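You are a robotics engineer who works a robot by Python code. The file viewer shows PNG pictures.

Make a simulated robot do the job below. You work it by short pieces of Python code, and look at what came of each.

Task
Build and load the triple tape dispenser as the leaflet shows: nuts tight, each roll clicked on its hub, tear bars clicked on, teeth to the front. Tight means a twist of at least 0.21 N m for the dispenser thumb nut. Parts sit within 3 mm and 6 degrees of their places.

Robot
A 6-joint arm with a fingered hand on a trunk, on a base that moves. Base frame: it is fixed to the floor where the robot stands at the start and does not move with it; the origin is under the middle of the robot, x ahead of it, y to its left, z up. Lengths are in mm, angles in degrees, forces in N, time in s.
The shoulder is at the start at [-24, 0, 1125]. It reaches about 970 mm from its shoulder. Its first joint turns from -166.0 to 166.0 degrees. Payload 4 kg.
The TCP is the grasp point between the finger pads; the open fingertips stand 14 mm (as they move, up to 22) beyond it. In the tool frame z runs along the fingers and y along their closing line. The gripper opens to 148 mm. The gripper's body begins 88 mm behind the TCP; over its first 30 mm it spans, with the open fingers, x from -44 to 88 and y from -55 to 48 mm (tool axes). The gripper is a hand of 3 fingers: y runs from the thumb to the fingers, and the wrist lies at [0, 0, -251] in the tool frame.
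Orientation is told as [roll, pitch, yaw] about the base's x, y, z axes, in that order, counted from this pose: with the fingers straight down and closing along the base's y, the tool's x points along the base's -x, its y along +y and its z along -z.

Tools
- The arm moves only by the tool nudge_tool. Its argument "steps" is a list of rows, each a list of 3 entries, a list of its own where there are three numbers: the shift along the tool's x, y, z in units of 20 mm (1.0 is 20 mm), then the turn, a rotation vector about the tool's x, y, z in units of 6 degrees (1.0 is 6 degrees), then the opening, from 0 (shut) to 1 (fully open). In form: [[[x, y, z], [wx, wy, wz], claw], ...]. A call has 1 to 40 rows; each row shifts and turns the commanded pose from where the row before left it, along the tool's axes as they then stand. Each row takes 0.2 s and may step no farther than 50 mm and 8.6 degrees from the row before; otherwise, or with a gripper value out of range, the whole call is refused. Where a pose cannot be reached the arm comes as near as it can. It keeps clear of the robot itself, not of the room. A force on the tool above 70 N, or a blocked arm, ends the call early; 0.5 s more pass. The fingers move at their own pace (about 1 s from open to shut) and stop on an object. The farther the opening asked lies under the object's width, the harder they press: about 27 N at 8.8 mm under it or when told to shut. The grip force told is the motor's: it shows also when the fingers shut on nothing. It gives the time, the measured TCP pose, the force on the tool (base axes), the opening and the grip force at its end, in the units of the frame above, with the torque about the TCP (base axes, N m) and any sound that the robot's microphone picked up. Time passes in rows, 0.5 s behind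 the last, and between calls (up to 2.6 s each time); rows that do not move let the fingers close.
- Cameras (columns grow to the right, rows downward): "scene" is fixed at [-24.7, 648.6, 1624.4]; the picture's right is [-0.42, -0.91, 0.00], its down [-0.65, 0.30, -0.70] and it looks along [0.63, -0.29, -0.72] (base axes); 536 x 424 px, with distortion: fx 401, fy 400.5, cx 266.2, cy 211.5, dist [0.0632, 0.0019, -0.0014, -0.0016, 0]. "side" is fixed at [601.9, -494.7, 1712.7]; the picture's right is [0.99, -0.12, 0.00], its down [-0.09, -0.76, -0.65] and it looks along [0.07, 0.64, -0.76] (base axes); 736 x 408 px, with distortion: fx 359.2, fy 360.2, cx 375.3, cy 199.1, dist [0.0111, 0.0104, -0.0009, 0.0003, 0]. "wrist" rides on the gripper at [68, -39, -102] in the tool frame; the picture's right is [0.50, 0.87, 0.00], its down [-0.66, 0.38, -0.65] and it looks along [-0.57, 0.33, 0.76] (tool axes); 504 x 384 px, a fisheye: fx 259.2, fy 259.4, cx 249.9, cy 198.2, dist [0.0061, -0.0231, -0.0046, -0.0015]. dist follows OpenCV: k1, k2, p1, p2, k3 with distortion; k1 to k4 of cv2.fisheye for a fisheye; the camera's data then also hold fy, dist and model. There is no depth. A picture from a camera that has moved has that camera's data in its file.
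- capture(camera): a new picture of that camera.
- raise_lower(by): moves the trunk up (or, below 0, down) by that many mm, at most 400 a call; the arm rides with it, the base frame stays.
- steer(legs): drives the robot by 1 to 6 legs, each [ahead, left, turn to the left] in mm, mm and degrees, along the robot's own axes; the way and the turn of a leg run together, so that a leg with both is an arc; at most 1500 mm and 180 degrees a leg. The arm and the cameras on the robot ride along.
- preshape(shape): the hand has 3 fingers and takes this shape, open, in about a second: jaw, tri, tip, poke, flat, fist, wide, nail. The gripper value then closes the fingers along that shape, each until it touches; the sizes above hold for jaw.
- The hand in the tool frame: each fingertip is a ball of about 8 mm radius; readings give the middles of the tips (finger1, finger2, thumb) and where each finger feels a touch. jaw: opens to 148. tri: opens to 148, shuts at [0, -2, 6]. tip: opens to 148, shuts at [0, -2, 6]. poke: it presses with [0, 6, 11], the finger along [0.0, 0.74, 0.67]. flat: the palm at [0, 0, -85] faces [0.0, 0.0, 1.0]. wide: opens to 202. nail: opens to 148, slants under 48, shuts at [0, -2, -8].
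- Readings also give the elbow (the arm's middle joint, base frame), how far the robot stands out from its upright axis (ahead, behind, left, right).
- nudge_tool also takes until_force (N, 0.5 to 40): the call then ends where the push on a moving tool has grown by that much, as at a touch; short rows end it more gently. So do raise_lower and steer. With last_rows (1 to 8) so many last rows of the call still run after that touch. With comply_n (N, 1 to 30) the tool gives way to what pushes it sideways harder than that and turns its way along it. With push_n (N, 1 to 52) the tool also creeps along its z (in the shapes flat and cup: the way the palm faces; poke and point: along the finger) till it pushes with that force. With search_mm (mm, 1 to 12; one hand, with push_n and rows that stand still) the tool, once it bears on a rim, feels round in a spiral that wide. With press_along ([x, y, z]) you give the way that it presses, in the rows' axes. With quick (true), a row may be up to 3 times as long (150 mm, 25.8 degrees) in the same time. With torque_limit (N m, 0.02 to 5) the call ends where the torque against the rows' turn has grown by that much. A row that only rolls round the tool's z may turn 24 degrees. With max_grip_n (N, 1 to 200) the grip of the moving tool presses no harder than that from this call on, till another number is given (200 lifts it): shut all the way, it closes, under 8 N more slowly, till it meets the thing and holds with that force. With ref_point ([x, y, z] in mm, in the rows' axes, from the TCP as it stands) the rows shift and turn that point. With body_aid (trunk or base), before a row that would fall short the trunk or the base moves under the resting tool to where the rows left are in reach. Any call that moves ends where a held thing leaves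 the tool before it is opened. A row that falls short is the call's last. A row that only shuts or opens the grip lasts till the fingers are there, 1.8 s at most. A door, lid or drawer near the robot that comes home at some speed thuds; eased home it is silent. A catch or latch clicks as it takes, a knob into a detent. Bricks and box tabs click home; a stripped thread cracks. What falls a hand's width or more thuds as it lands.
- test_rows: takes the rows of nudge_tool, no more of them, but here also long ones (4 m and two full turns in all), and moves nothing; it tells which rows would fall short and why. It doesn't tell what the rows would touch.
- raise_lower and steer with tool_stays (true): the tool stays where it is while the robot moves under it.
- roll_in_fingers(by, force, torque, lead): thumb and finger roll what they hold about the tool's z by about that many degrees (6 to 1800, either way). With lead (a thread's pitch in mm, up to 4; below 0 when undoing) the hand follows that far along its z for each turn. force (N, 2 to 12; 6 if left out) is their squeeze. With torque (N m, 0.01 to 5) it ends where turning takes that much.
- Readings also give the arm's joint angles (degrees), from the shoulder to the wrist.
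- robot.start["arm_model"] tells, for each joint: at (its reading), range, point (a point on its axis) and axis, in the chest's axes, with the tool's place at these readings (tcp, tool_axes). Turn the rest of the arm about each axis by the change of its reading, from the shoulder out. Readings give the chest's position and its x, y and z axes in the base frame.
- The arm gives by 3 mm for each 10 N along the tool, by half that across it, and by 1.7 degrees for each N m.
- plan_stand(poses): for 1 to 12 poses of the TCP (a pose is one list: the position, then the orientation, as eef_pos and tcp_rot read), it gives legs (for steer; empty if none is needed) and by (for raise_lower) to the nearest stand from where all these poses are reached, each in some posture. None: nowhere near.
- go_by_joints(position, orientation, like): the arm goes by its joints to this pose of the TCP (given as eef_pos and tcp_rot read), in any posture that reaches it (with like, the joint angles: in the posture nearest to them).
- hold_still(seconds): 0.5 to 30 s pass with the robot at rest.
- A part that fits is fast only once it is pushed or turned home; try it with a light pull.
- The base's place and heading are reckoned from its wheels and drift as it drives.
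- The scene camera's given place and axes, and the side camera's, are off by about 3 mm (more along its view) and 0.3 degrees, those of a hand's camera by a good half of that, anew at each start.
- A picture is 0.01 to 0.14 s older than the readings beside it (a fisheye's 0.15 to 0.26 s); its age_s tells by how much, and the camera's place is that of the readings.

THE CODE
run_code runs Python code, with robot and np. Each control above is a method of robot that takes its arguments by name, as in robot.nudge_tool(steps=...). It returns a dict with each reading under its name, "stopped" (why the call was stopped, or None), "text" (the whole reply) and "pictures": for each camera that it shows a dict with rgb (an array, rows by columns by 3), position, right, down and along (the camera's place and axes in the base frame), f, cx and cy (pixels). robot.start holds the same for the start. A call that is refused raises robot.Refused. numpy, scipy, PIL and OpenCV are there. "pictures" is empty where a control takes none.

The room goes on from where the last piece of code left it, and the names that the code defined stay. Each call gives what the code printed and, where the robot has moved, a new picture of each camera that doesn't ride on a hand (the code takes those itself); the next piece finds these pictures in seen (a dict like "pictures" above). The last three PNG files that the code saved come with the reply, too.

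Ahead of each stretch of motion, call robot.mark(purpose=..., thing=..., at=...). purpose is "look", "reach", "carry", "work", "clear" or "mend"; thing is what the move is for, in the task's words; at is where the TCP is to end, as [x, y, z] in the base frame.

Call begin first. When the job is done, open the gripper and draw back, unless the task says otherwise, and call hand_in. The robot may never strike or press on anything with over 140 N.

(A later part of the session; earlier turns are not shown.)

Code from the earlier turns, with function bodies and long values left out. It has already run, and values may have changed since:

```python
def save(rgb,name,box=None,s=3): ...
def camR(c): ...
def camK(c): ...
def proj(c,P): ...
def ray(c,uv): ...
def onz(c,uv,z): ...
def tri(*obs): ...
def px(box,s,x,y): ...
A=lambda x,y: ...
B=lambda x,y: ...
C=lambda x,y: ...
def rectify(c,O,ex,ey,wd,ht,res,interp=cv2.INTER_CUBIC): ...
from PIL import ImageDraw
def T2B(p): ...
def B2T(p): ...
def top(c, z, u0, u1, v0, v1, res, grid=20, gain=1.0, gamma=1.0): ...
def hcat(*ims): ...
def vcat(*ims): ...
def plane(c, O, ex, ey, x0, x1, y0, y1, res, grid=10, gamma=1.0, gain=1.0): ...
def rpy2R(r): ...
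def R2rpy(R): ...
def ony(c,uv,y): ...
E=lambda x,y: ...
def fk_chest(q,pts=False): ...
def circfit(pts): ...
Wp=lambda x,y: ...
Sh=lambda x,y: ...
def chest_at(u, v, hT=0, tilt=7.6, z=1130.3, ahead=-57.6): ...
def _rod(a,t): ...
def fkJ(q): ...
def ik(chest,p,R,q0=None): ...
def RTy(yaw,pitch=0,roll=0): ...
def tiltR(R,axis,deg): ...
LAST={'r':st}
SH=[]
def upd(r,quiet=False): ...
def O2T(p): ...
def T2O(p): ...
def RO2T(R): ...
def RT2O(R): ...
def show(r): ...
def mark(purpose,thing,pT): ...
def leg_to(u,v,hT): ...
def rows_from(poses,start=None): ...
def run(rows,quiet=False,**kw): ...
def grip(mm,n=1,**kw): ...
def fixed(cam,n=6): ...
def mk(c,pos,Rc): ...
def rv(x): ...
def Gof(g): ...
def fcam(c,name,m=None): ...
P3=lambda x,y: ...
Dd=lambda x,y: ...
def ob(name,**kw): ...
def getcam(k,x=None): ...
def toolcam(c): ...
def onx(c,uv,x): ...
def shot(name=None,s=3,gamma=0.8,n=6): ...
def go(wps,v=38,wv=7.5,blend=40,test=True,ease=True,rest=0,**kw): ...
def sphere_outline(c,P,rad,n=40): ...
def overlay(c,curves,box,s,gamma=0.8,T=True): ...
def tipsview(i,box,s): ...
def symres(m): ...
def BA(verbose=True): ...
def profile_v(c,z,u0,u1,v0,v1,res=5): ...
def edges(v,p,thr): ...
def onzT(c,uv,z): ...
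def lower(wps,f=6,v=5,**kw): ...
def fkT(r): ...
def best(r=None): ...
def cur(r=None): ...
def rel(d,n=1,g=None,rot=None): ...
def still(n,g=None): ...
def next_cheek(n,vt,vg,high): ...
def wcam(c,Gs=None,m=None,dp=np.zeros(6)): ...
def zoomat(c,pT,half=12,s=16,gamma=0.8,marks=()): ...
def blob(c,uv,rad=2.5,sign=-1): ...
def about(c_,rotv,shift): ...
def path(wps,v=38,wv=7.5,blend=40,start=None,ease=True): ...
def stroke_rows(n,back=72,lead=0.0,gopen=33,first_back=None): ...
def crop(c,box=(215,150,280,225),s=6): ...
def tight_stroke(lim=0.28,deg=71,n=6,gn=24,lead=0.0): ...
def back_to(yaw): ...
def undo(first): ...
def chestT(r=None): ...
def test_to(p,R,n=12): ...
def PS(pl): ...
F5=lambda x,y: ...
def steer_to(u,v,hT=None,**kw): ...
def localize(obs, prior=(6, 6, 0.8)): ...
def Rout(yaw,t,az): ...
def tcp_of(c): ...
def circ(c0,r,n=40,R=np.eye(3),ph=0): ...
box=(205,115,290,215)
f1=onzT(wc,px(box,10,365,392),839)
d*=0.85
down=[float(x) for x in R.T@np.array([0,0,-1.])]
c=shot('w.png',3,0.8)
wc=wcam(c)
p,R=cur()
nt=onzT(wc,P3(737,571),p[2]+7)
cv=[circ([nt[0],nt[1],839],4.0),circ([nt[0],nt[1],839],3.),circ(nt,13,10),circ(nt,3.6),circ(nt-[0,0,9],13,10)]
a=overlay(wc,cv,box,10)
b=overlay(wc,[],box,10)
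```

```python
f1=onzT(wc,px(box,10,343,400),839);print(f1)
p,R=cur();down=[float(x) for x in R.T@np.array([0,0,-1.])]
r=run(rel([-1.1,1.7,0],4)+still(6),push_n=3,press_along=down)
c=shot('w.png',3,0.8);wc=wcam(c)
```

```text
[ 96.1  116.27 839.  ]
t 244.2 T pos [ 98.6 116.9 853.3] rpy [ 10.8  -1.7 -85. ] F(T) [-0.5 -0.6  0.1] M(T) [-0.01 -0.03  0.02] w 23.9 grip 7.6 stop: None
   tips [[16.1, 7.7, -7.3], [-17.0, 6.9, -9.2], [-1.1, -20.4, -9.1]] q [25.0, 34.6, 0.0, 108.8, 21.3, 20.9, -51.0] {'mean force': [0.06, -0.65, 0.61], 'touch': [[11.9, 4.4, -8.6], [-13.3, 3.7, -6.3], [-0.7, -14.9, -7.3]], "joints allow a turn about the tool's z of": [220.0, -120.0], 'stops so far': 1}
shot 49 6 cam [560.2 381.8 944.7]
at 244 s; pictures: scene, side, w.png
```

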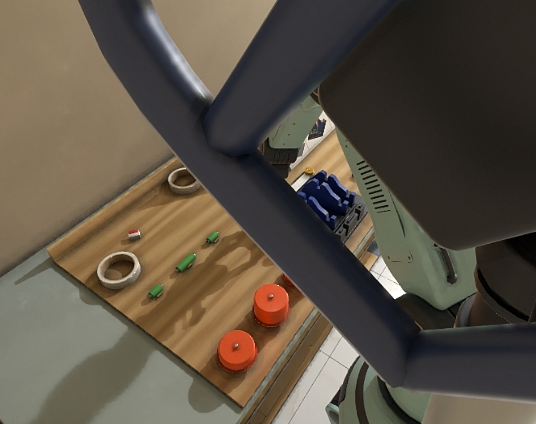

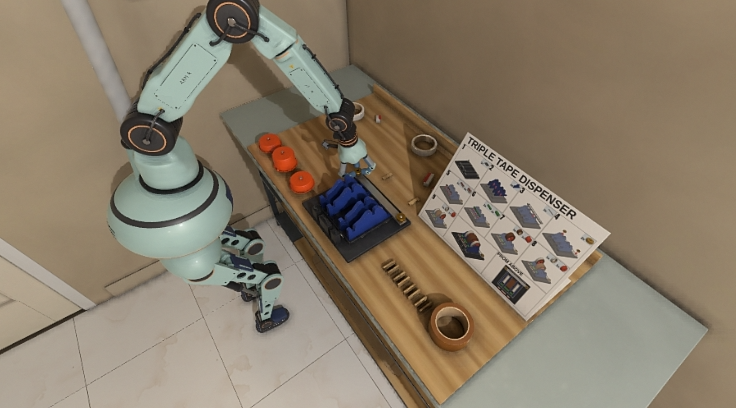

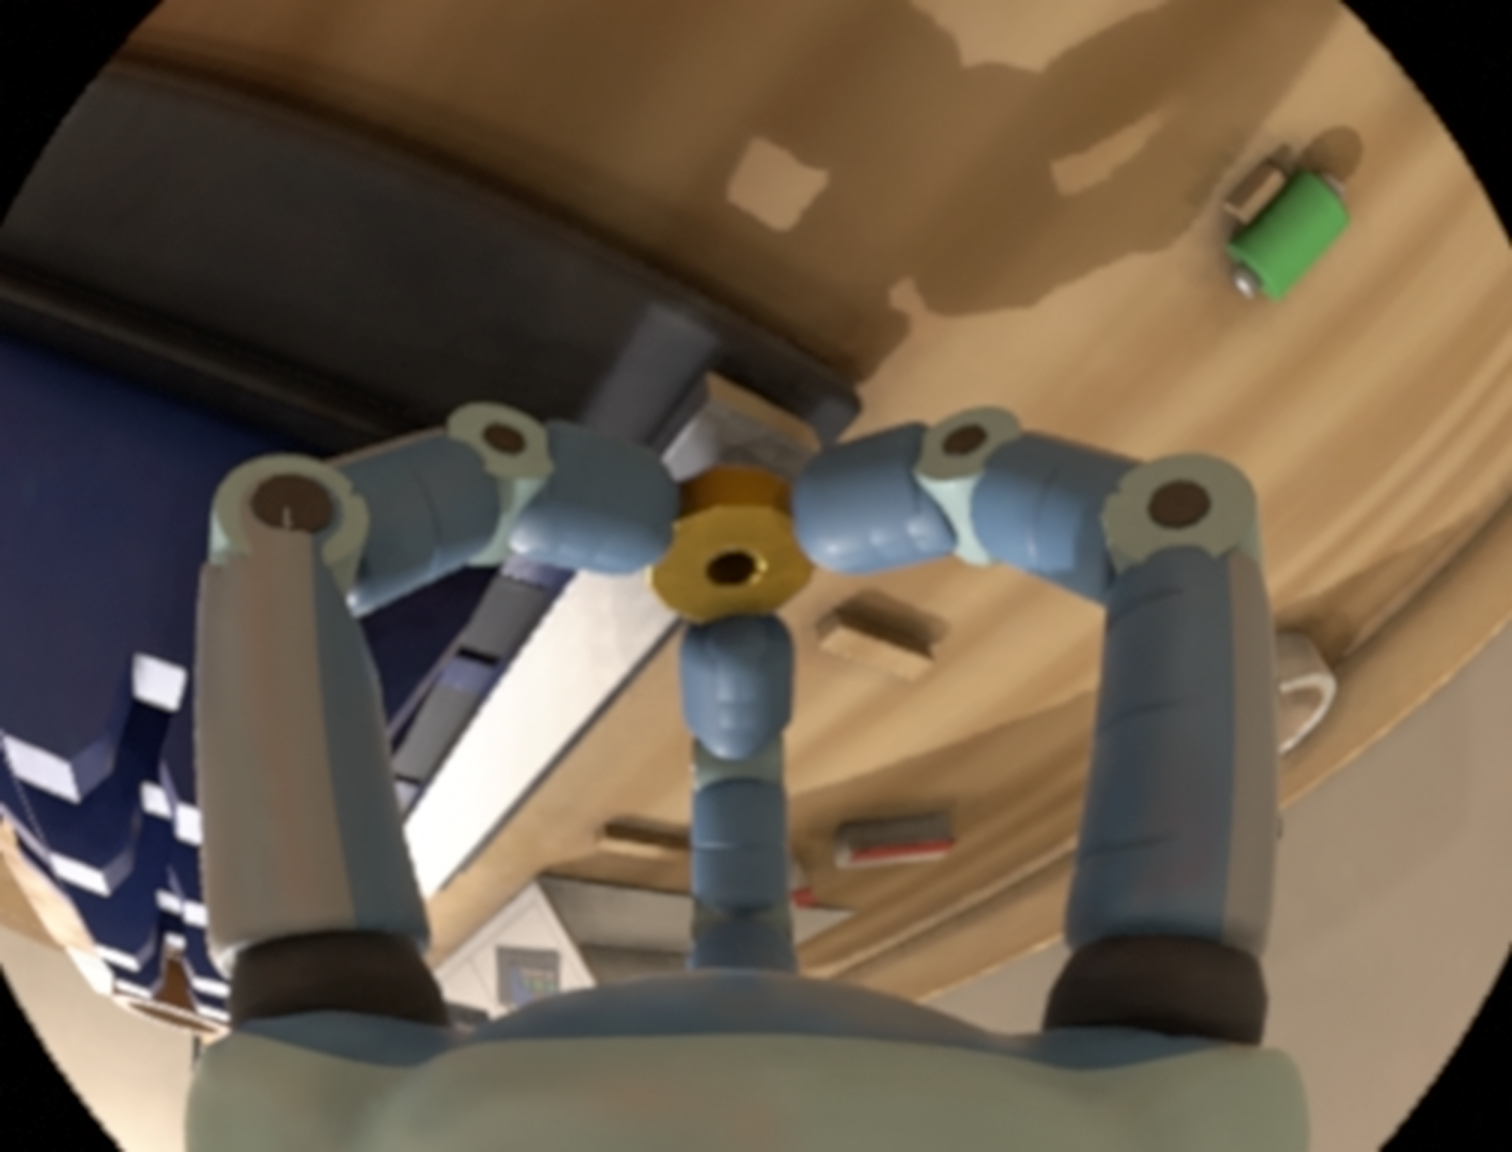

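```python
r=run(rel([0,0,-5],4)+still(5),push_n=3,press_along=down)
c=shot('w.png',3,0.8);wc=wcam(c)
```

```text
t 246.2 T pos [ 98.6 116.9 848.3] rpy [ 10.9  -1.7 -85.1] F(T) [-1.  -0.6  2.7] M(T) [-0.01  0.02 -0.01] w 24.4 grip 7.2 stop: None
   tips [[16.1, 7.7, -7.3], [-16.9, 6.4, -8.8], [-1.1, -20.4, -9.1]] q [24.9, 35.2, 0.0, 108.7, 21.8, 20.3, -51.5] {'mean force': [-0.71, -1.38, 3.54], 'touch': [[12.1, 2.8, -8.0], [-12.7, 2.2, -7.2], [0.4, -16.5, -7.7]], "joints allow a turn about the tool's z of": [220.0, -120.0], 'stops so far': 1}
shot 50 6 cam [560.3 381.8 938.6]
at 246 s; pictures: scene, side, w.png
```

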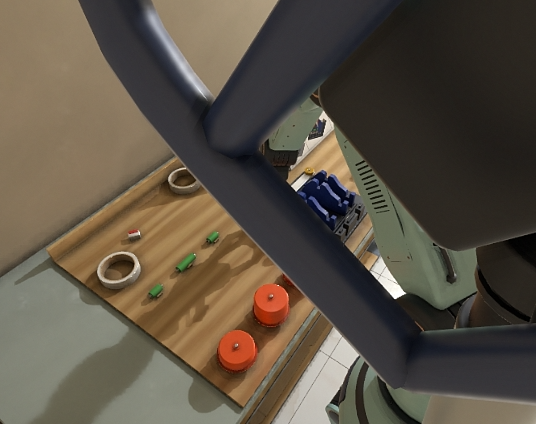

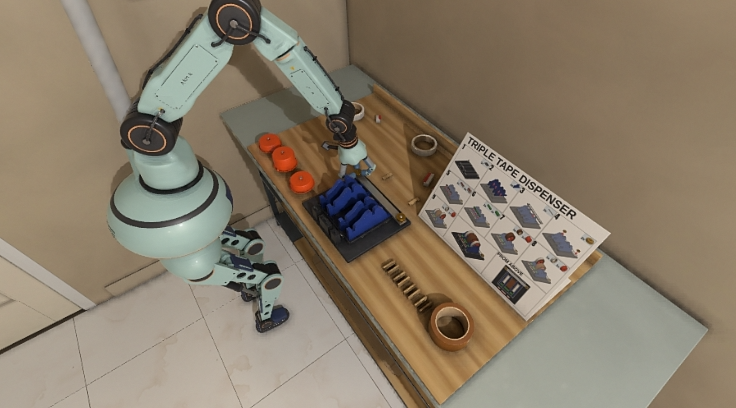

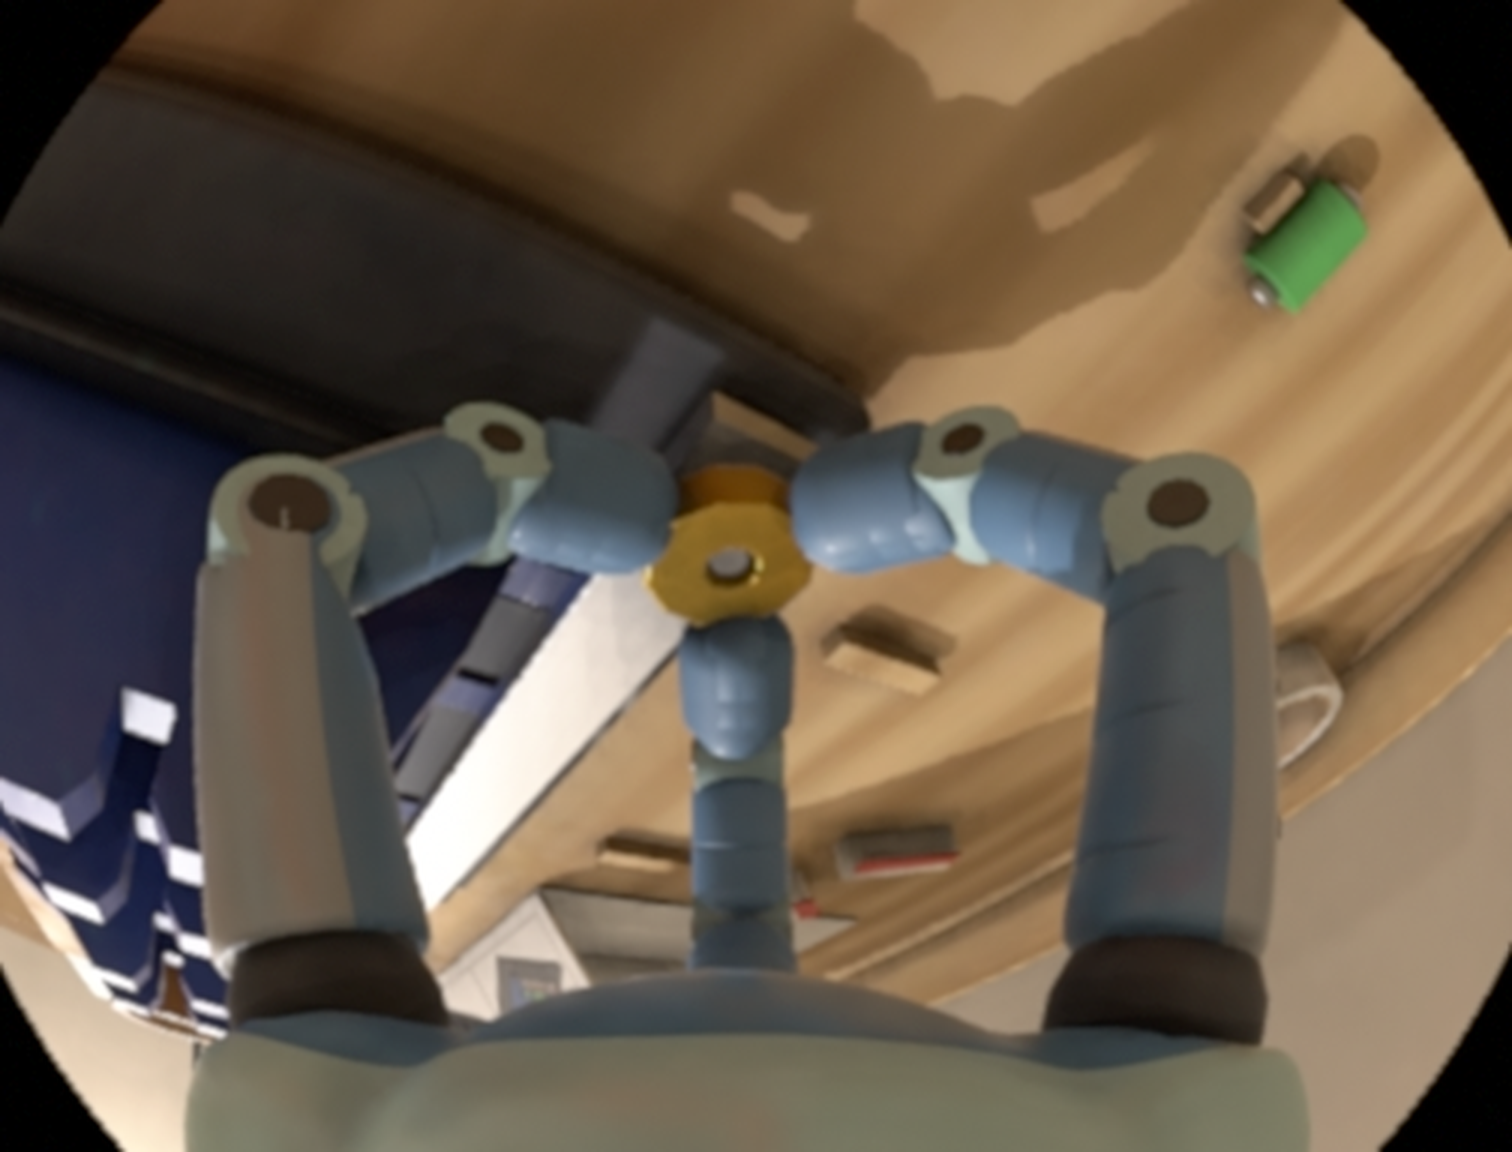

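```python
print(onzT(wc,P3(729,565),855.5),onzT(wc,P3(730,563),852.5))
S2=np.array([95.2,116.1,843.0]);REF=[0.3,-1.2,0]
Rv=RTy(-75);tg=S2-Rv@np.array(REF)
mark('work','screw thumb nut 2 down on the left stud',tg)
run(still(1,g=34),quiet=True)
r=go([(tg,Rv,None)],v=4,wv=4,rest=2)
c=shot('w.png',3,0.8);wc=wcam(c)
```

```text
[ 93.31 116.91 855.5 ] [ 95.28 115.03 852.5 ]
t 249.0 T pos [ 96.6 116.1 842.6] rpy [  0.   0. -75.] F(T) [ 0.4 -0.3  0. ] M(T) [ 0.01  0.03 -0.02] w 33.4 grip 0.0 stop: None
   tips [[20.8, 12.3, -8.5], [-21.0, 11.7, -8.0], [-0.2, -24.6, -7.9]] q [23.0, 39.3, 0.0, 99.2, 5.1, 34.7, -44.1] {'mean force': [-0.08, 0.25, 0.31], "joints allow a turn about the tool's z of": [210.0, -130.0], 'stops so far': 1}
shot 51 6 cam [571.7 376.5 945.4]
at 249 s; pictures: scene, side, w.png
```

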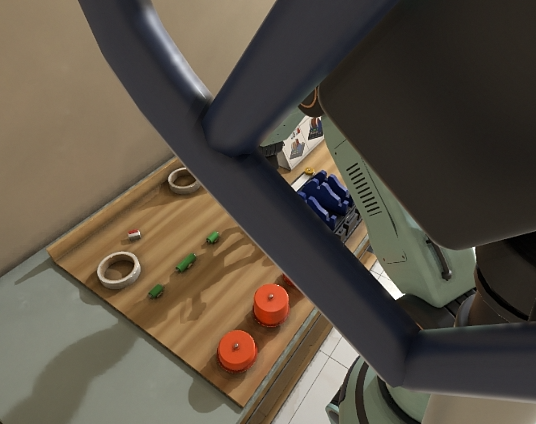

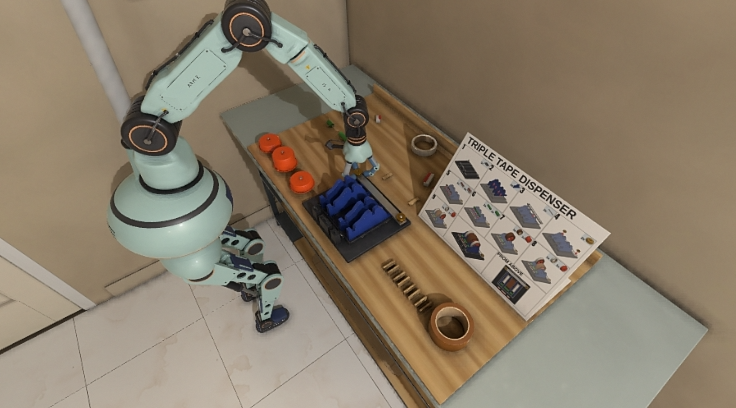

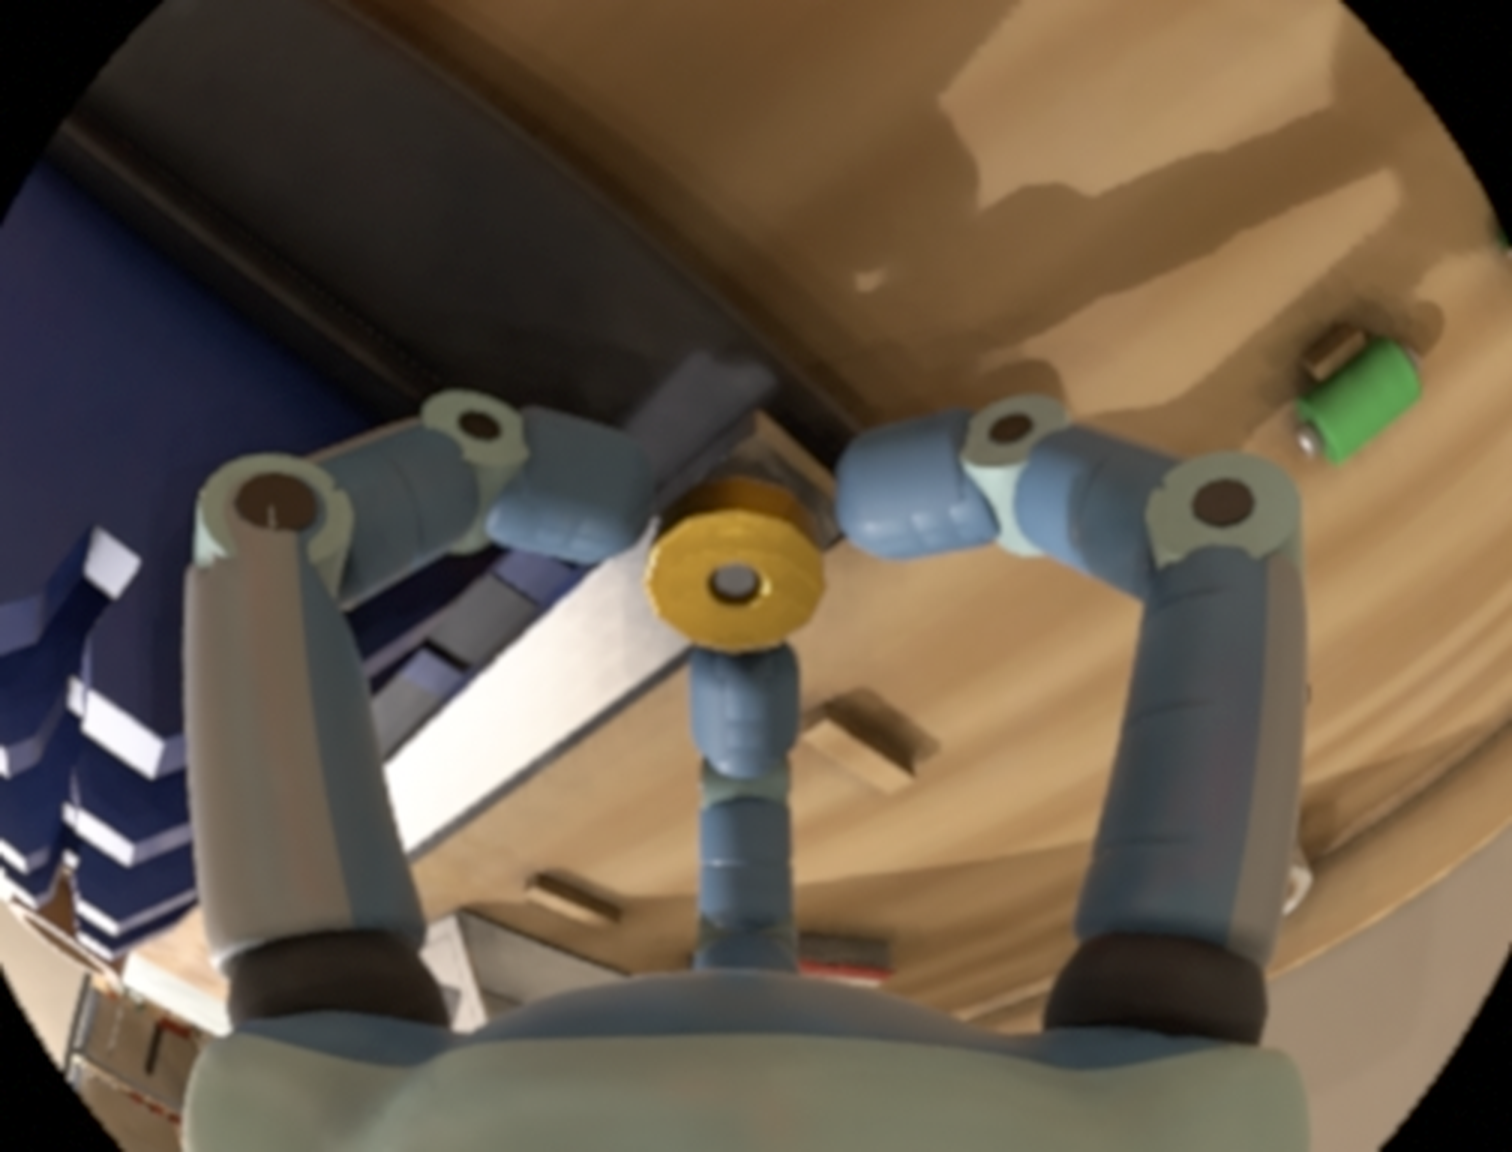

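```python
tc=toolcam(c)
for z in (-11,-12.5,-14): print(z,onz(tc,P3(734,582),z))
def strokes(n,lead=0.0,first=False,back=72,gopen=33):
    Z=[0,0,0];rows=[]
    for i in range(n):
        if i or not first:
            rows+=[[Z,Z,gopen/148]]+[[Z,[0,0,-back/18],gopen/148]]*3+[[Z,Z,gopen/148]]
        rows+=[[Z,Z,0.0]]+[[[0,0,lead*back/360/3/20],[0,0,back/18],0.0]]*3+[[Z,Z,0.0]]
    return rows
r=run(strokes(4,lead=1.25,first=True),max_grip_n=14,ref_point=REF,torque_limit=0.16)
c=shot('w.png',3,0.8);wc=wcam(c)
```

```text
-11 [ -0.1   -2.46 -11.  ]
-12.5 [  1.01  -3.06 -12.5 ]
-14 [  2.13  -3.66 -14.  ]
t 260.6 T pos [ 96.5 113.9 841.8] rpy [  -0.2   -0.2 -147. ] F(T) [-0.5 -2.  -0.6] M(T) [ 0.03 -0.01  0.  ] w 22.9 grip 10.3 stop: None
   tips [[14.9, 9.9, -9.3], [-15.5, 8.8, -8.9], [0.0, -20.1, -9.3]] q [23.2, 39.5, 0.0, 98.9, 5.2, 34.9, 27.6] {'touch': [[11.6, 5.2, -8.3], [-11.5, 6.5, -9.0], [-0.7, -14.8, -9.1]], "joints allow a turn about the tool's z of": [140.0, -200.0], 'stops so far': 1}
shot 52 6 cam [644.9 431.9 942.8]
at 261 s; pictures: scene, side, w.png
```

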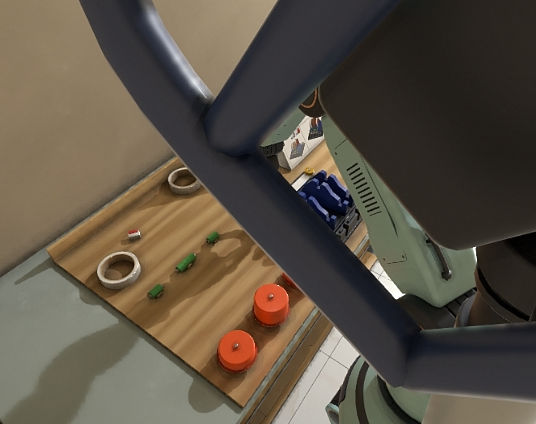

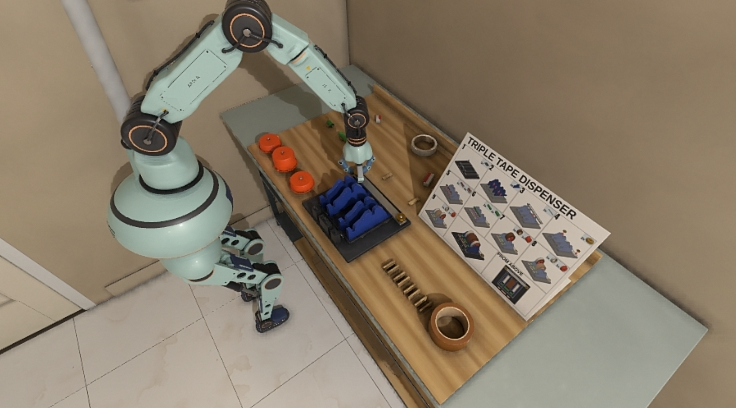

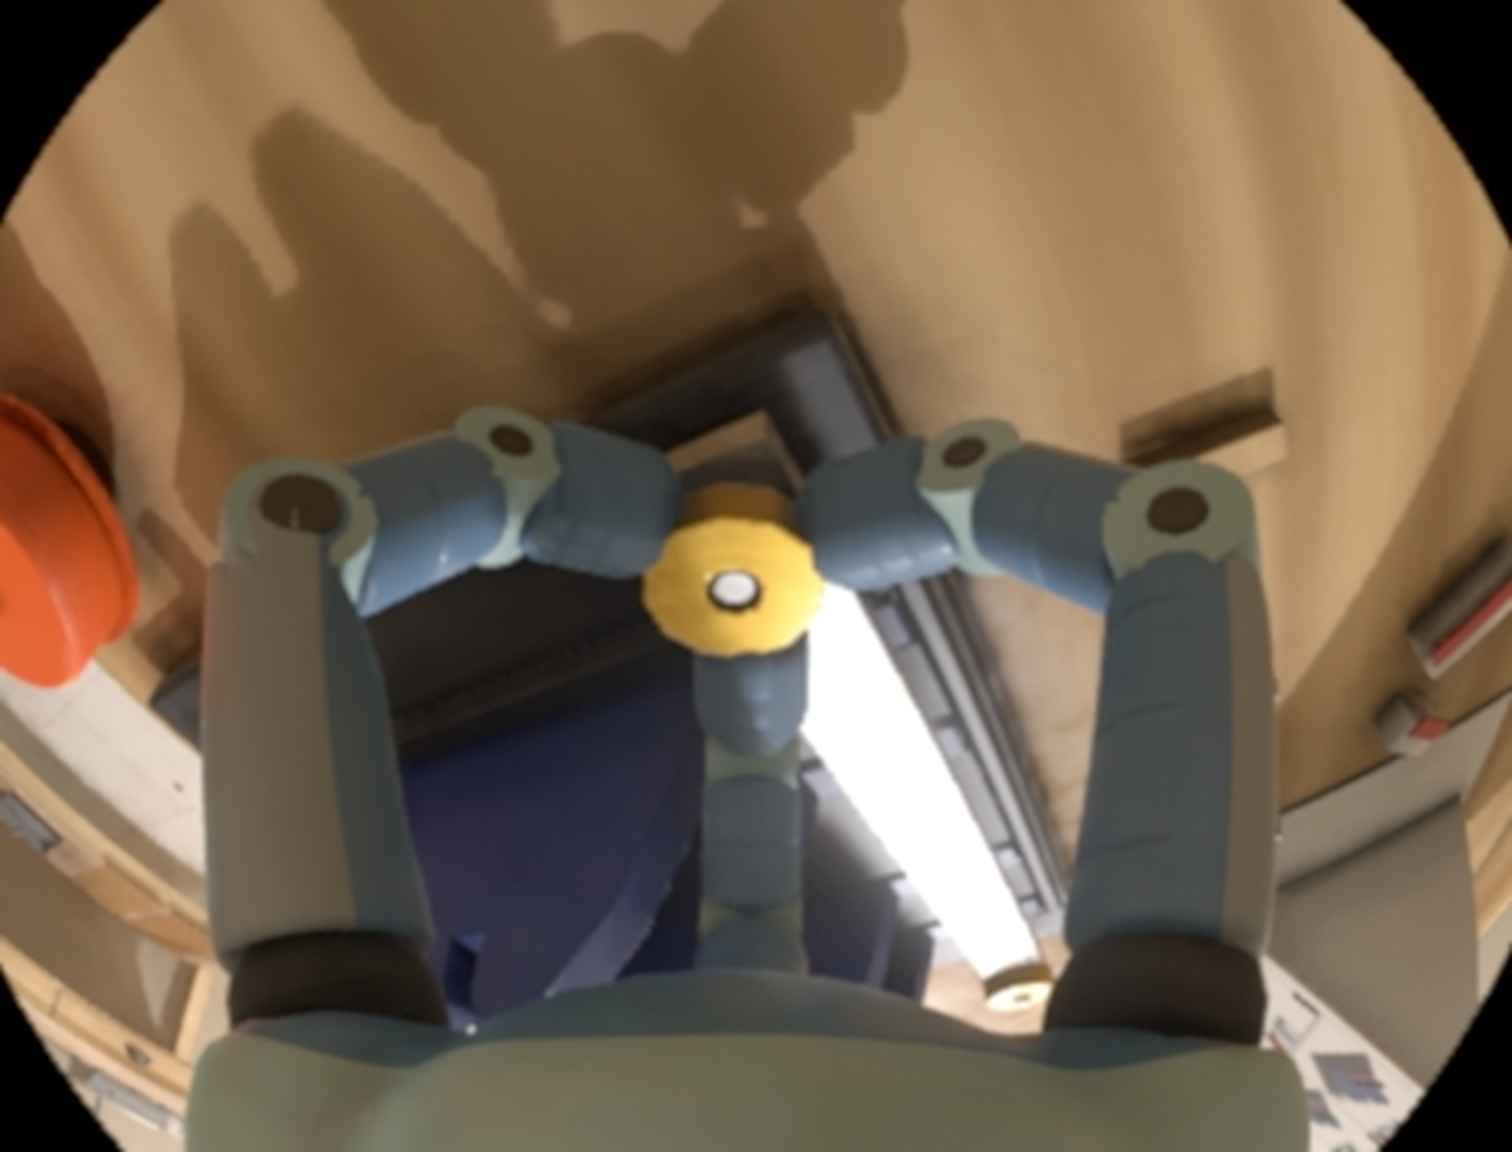

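```python
for k in range(2):
    r=run(strokes(4,lead=0.9),max_grip_n=14,ref_point=REF,torque_limit=0.16)
    if r['stopped']: break
c=shot('w.png',3,0.8);wc=wcam(c)
```

```text
t 271.4 T pos [ 95.2 117.4 840.4] rpy [  -0.1   -0.1 -146.4] F(T) [0.4 1.1 0. ] M(T) [-0.02  0.    0.  ] w 29.0 grip 0.1 stop: stopped in row 31: the torque grew by the amount asked; the commanded pose is now the measured one
   tips [[25.0, -1.6, -9.6], [-18.4, 13.6, -9.1], [0.2, -22.3, -8.9]] q [23.0, 39.4, 0.0, 99.5, 5.3, 34.4, 27.1] {"joints allow a turn about the tool's z of": [140.0, -200.0], 'stops so far': 1, 'stopped in row 31': 'the torque grew by the amount asked; the commanded pose is now the measured one'}
shot 53 6 cam [641.7 433.8 942.6]
at 271 s; pictures: scene, side, w.png
```

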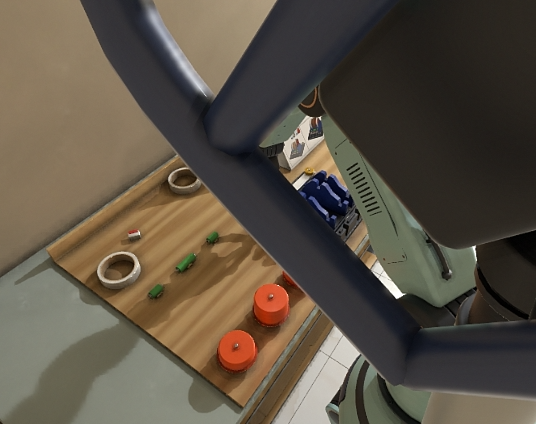

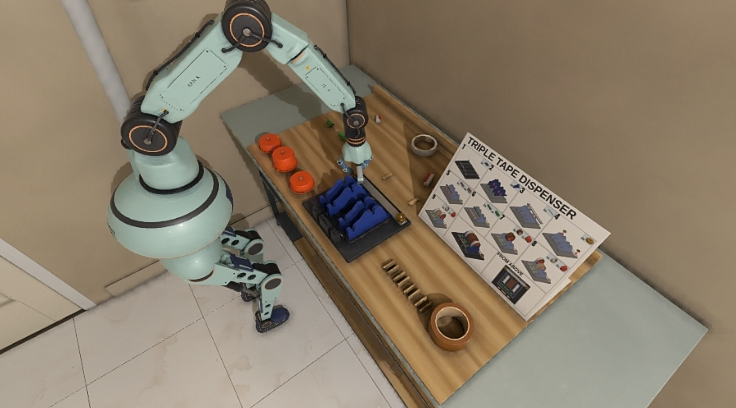

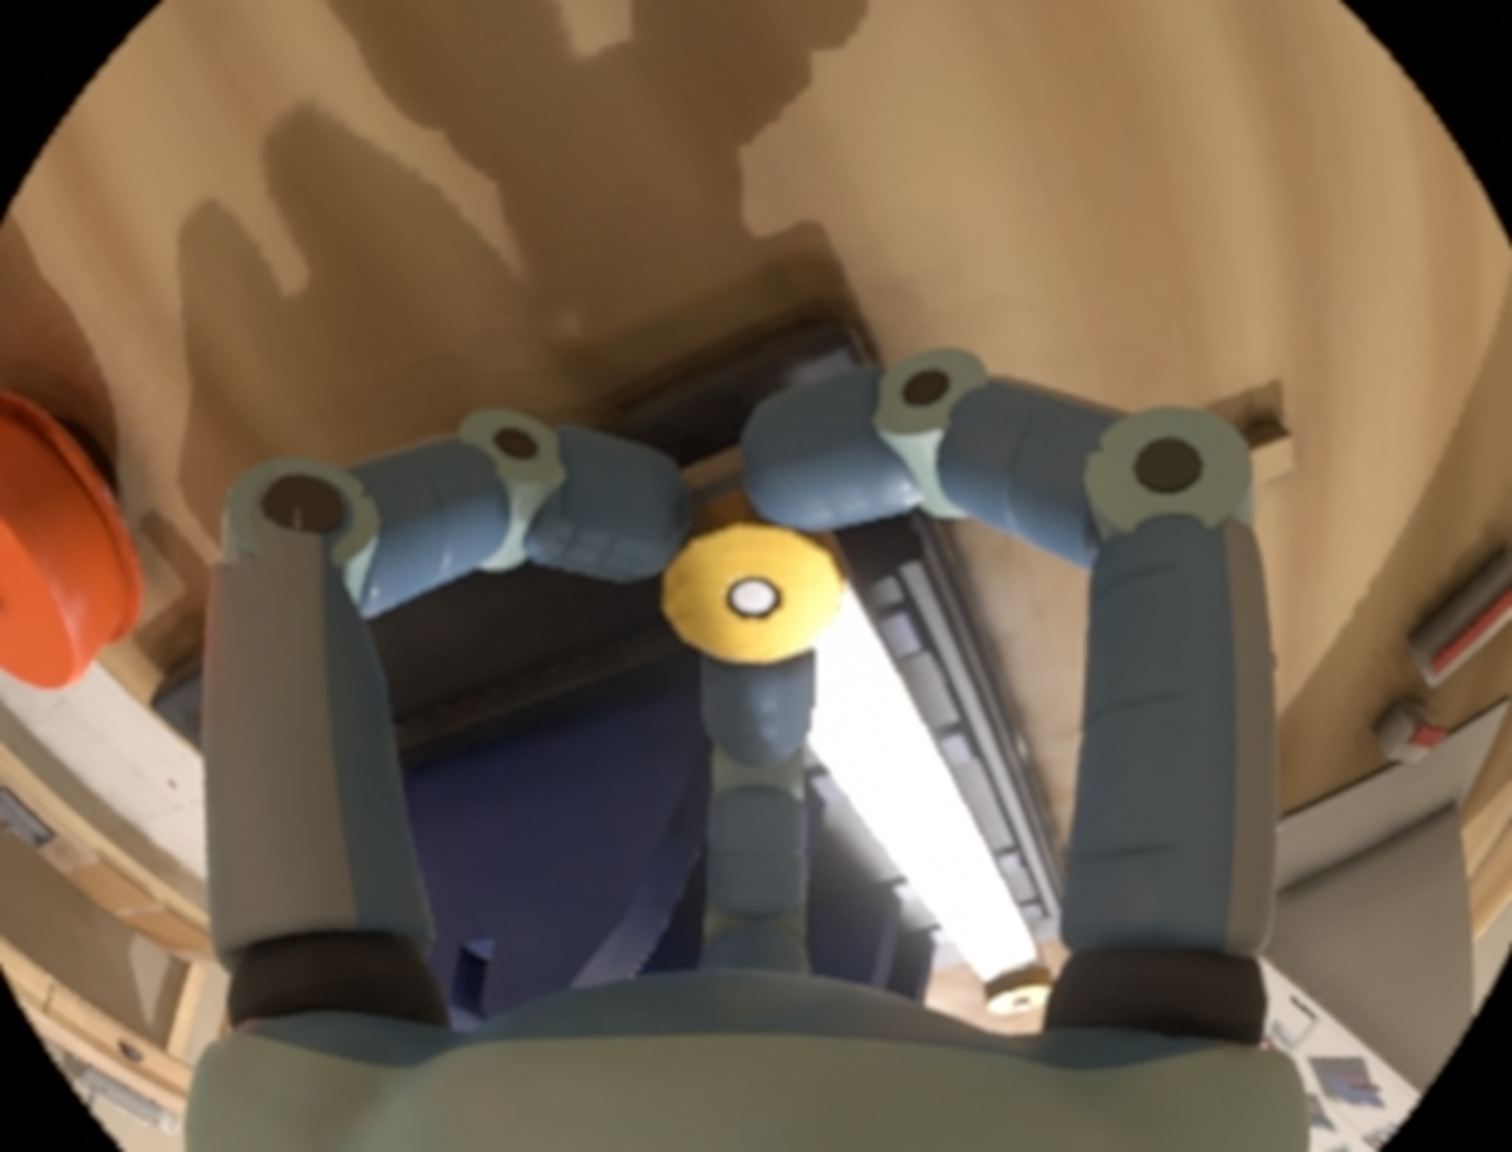

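```python
for i,uv in ((51,(734,582)),(52,(735,589)),(53,(754,597))):
    cc=SH[i];w_=wcam(cc)
    print(i,[onzT(w_,P3(*uv),z).round(1) for z in (852.5,853.5)], onz(toolcam(cc),P3(*uv),tcp_of(cc)[0][2]-853).round(1),tcp_of(cc)[0].round(1))
print(LAST['r']['text'])
box2=(205,150,295,240)
hcat(*[overlay(wcam(SH[i]),[],box2,6) for i in (51,52,53)]).save('z2.png')
```

```text
51 [array([ 95.2, 114.6, 852.5]), array([ 94.6, 115.2, 853.5])] [ -0.7  -2.1 -10.2] [ 96.7 116.1 842.8]
52 [array([ 94.7, 114.4, 852.5]), array([ 95.1, 115.2, 853.5])] [ -0.9  -1.8 -11.4] [ 96.7 113.8 841.6]
53 [array([ 95.7, 115.8, 852.5]), array([ 96.1, 116.6, 853.5])] [ -0.1   1.1 -12.5] [ 95.4 117.2 840.5]
time: 271.4
eef_pos: [644.8, 356.5, 840.6]
tcp_rot: [-0.1, -0.1, -116.6]
wrist_force: [-0.2, 1.2, 0.0]
torque: [-0.02, -0.01, 0.0]
gripper_width: 29.0
finger_force: 0.1
shape: nail
fingertips: [[25.0, -1.6, -9.6], [-18.4, 13.6, -9.1], [0.2, -22.3, -8.9]]
joint angles: [23.0, 39.4, 0.0, 99.5, 5.3, 34.4, 27.1]
elbow: [417.2, 349.4, 1358.1]
joints allow a turn about the tool's z of: [140.0, -200.0]
trunk travel left (down, up): [-275.0, 42.0]
robot x, y, heading: [147.0, 326.5, 27.8]
stands out: [529.0, 278.0, 334.0, 277.0]
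chest position: [98.3, 299.0, 1129.2]
chest axes: [[0.8772, 0.4615, -0.1323], [-0.4656, 0.885, 0.0], [0.1171, 0.0616, 0.9912]]
stops so far: 1
stopped in row 31: the torque grew by the amount asked; the commanded pose is now the measured one
at 271 s; pictures: z2.png
```

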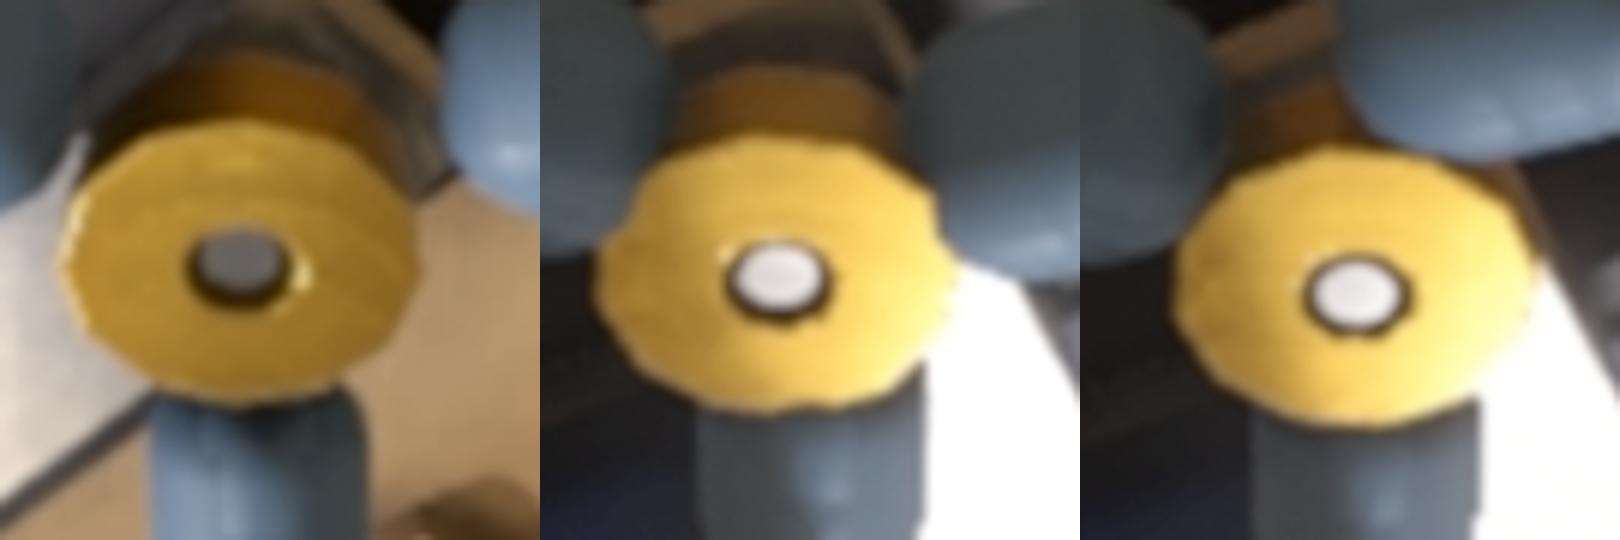

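```python
ims=[]
for i in range(28,46):
    cc=SH[i];p_=tcp_of(cc)[0]
    if abs(p_[1]+116)<8 and p_[2]<850:
        im=overlay(wcam(cc),[],box2,4);ImageDraw.Draw(im).text((2,2),f"{i} z{p_[2]:.1f} t{cc['r']['time']} w{cc['r']['gripper_width']}",fill=(255,255,255));ims.append(im)
print(len(ims))
vcat(*[hcat(*ims[k:k+4]) for k in range(0,len(ims),4)]).save('z2.png')
```

```text
10
at 271 s; pictures: z2.png
```

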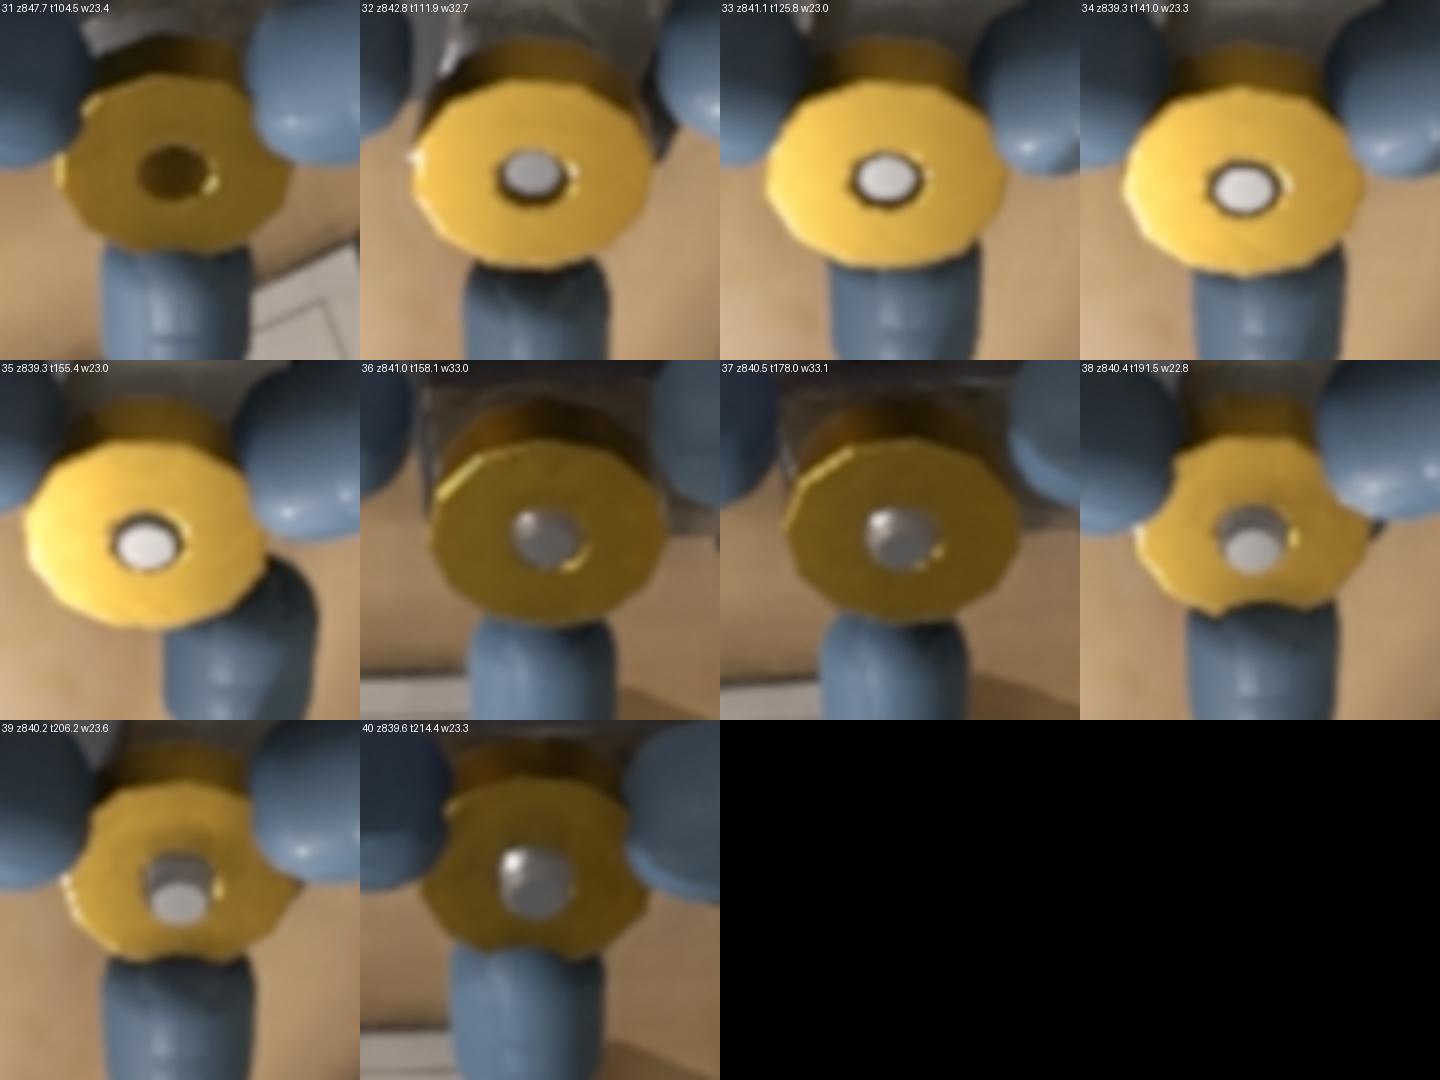

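```python
S2=np.array([95.3,115.3,841.5]);tg=S2-Rv@np.array(REF)
mark('work','screw thumb nut 2 down on the left stud',tg)
def turn_to(S,yaw,g=33):
    # turn about the nut while re-centring
    p,R=cur();y=R2rpy(R)[2];k=max(1,int(np.ceil(abs(yaw-y)/8.3)));ps=[]
    c0=p+R@np.array(REF)
    for i in range(1,k+1):
        Ri=RTy(y+(yaw-y)*i/k);ci=c0+(S-c0)*min(1,i/2)
        ps.append((ci-Ri@np.array(REF),Ri,g/148))
    return rows_from(ps)
p,R=cur();dd=S2-(p+R@np.array(REF));print(dd)
Z=[0,0,0]
rows=rel(dd,1,g=34)+[[Z,[0,0,-71.4/18],34/148]]*3+[[Z,Z,34/148]]
r=run(rows+strokes(3,first=True),max_grip_n=14,ref_point=REF,torque_limit=0.16)
c=shot('w.png',3,0.8);wc=wcam(c)
```

```text
[ 0.51 -3.25  1.08]
t 274.3 T pos [ 97.3 119.7 840.2] rpy [ -0.2   0.2 -98.6] F(T) [1.6 7.9 0.3] M(T) [-0.05 -0.05  0.25] w 24.8 grip 14.2 stop: stopped in row 8: the torque grew by the amount asked; the commanded pose is now the measured one
   tips [[17.0, 4.5, -10.4], [-12.7, 17.8, -10.2], [0.2, -18.9, -10.8]] q [22.8, 39.5, 0.0, 99.3, 5.5, 34.5, -20.6] {'touch': [[11.4, 4.9, -2.2], [-11.6, 11.1, -2.8], [-0.7, -14.1, -8.4]], "joints allow a turn about the tool's z of": [190.0, -150.0], 'stops so far': 1, 'stopped in row 8': 'the torque grew by the amount asked; the commanded pose is now the measured one'}
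shot 54 6 cam [584.4 406.4 943.9]
at 274 s; pictures: scene, side, w.png
```

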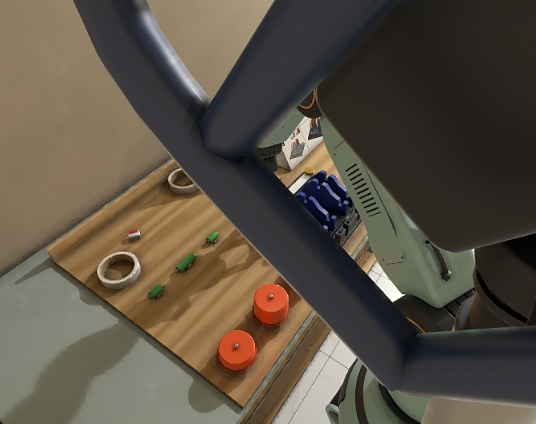

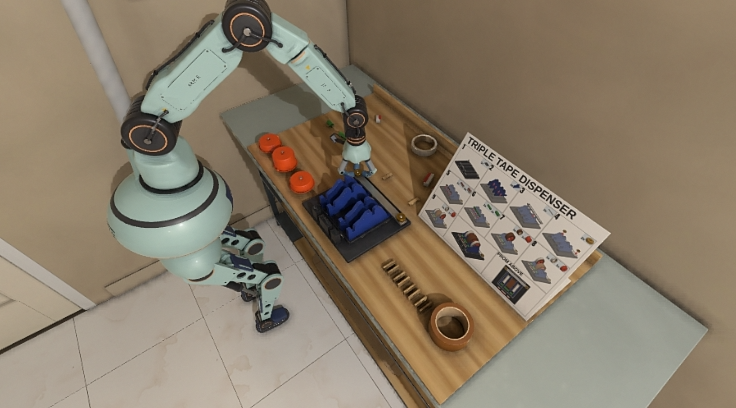

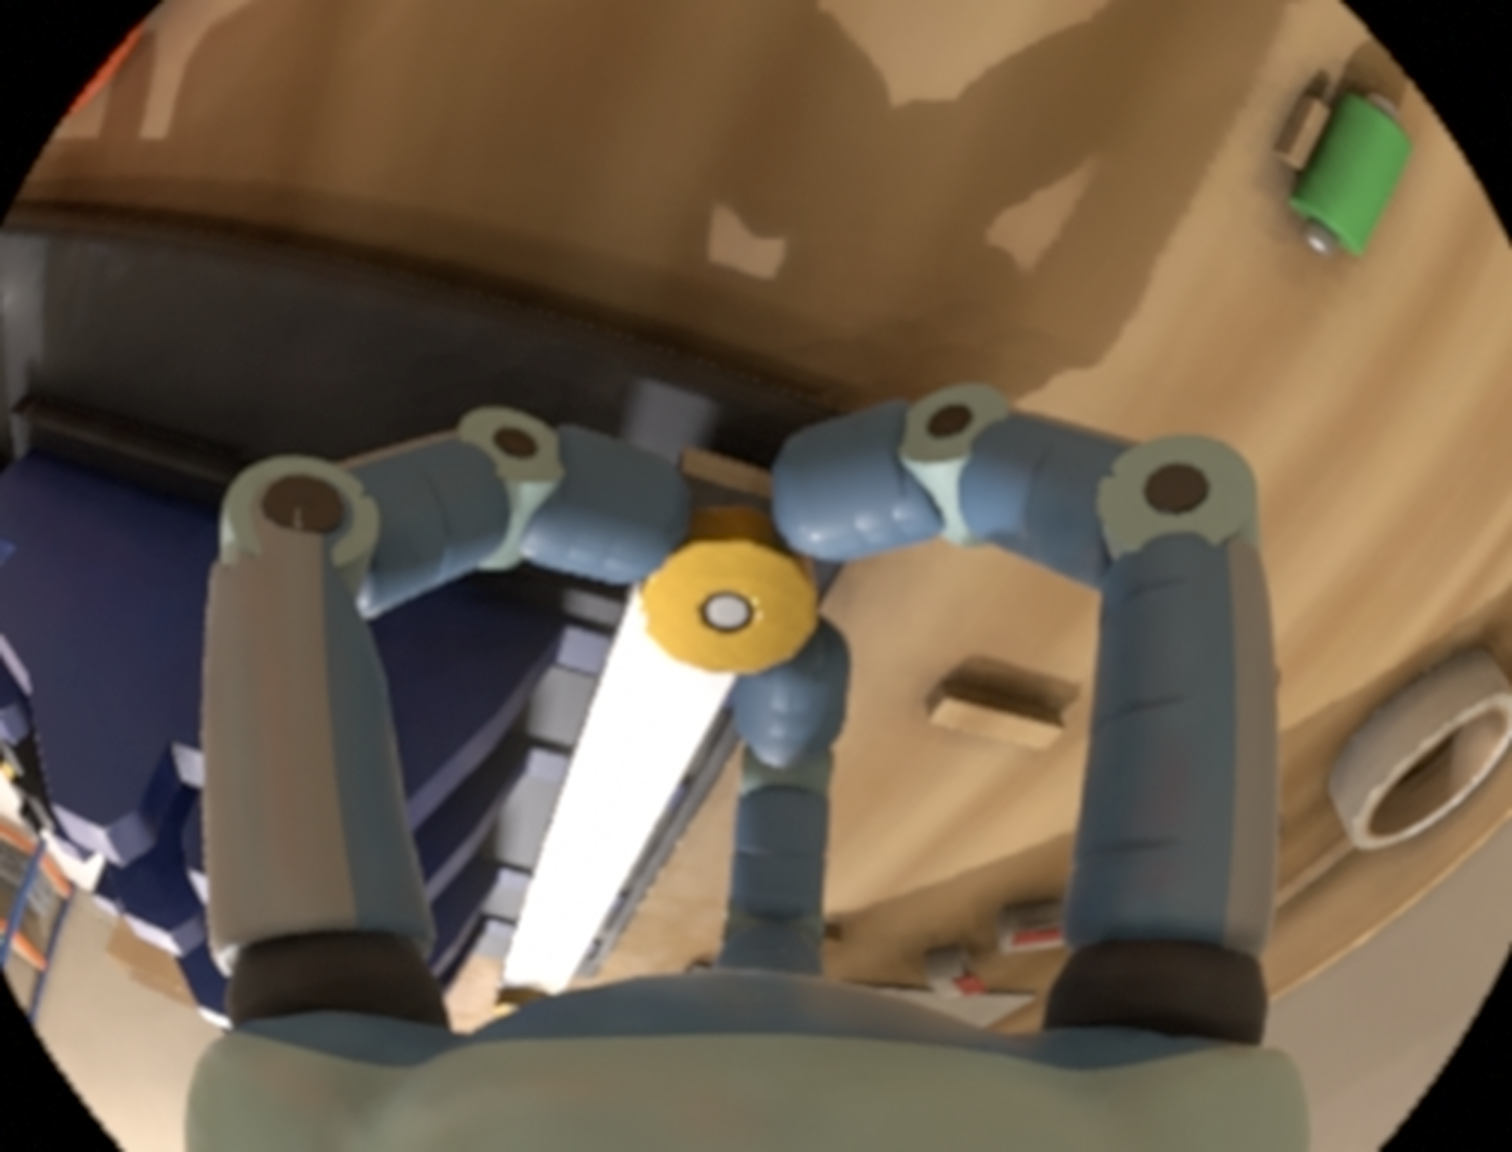

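```python
def barcv(zl,zr=839,u0=84.5,u1=103.5,vl=130,vr=-132,th=6):
    A=np.array([[u0,vl,zl],[u1,vl,zl],[u1,vr,zr],[u0,vr,zr],[u0,vl,zl]],float)
    L=np.concatenate([np.linspace(A[i],A[i+1],20) for i in range(4)])
    return [L,np.array([A[0],A[0]-[0,0,th],A[1]-[0,0,th],A[1]])]
ims=[]
for i in (46,51,52,54):
    ims.append(overlay(wcam(SH[i]),barcv(839),(160,90,360,350),4))
vcat(hcat(*ims[:2]),).save('z2.png');hcat(*ims[2:]).save('z3.png')
```

```text
at 274 s; pictures: z2.png, z3.png
```

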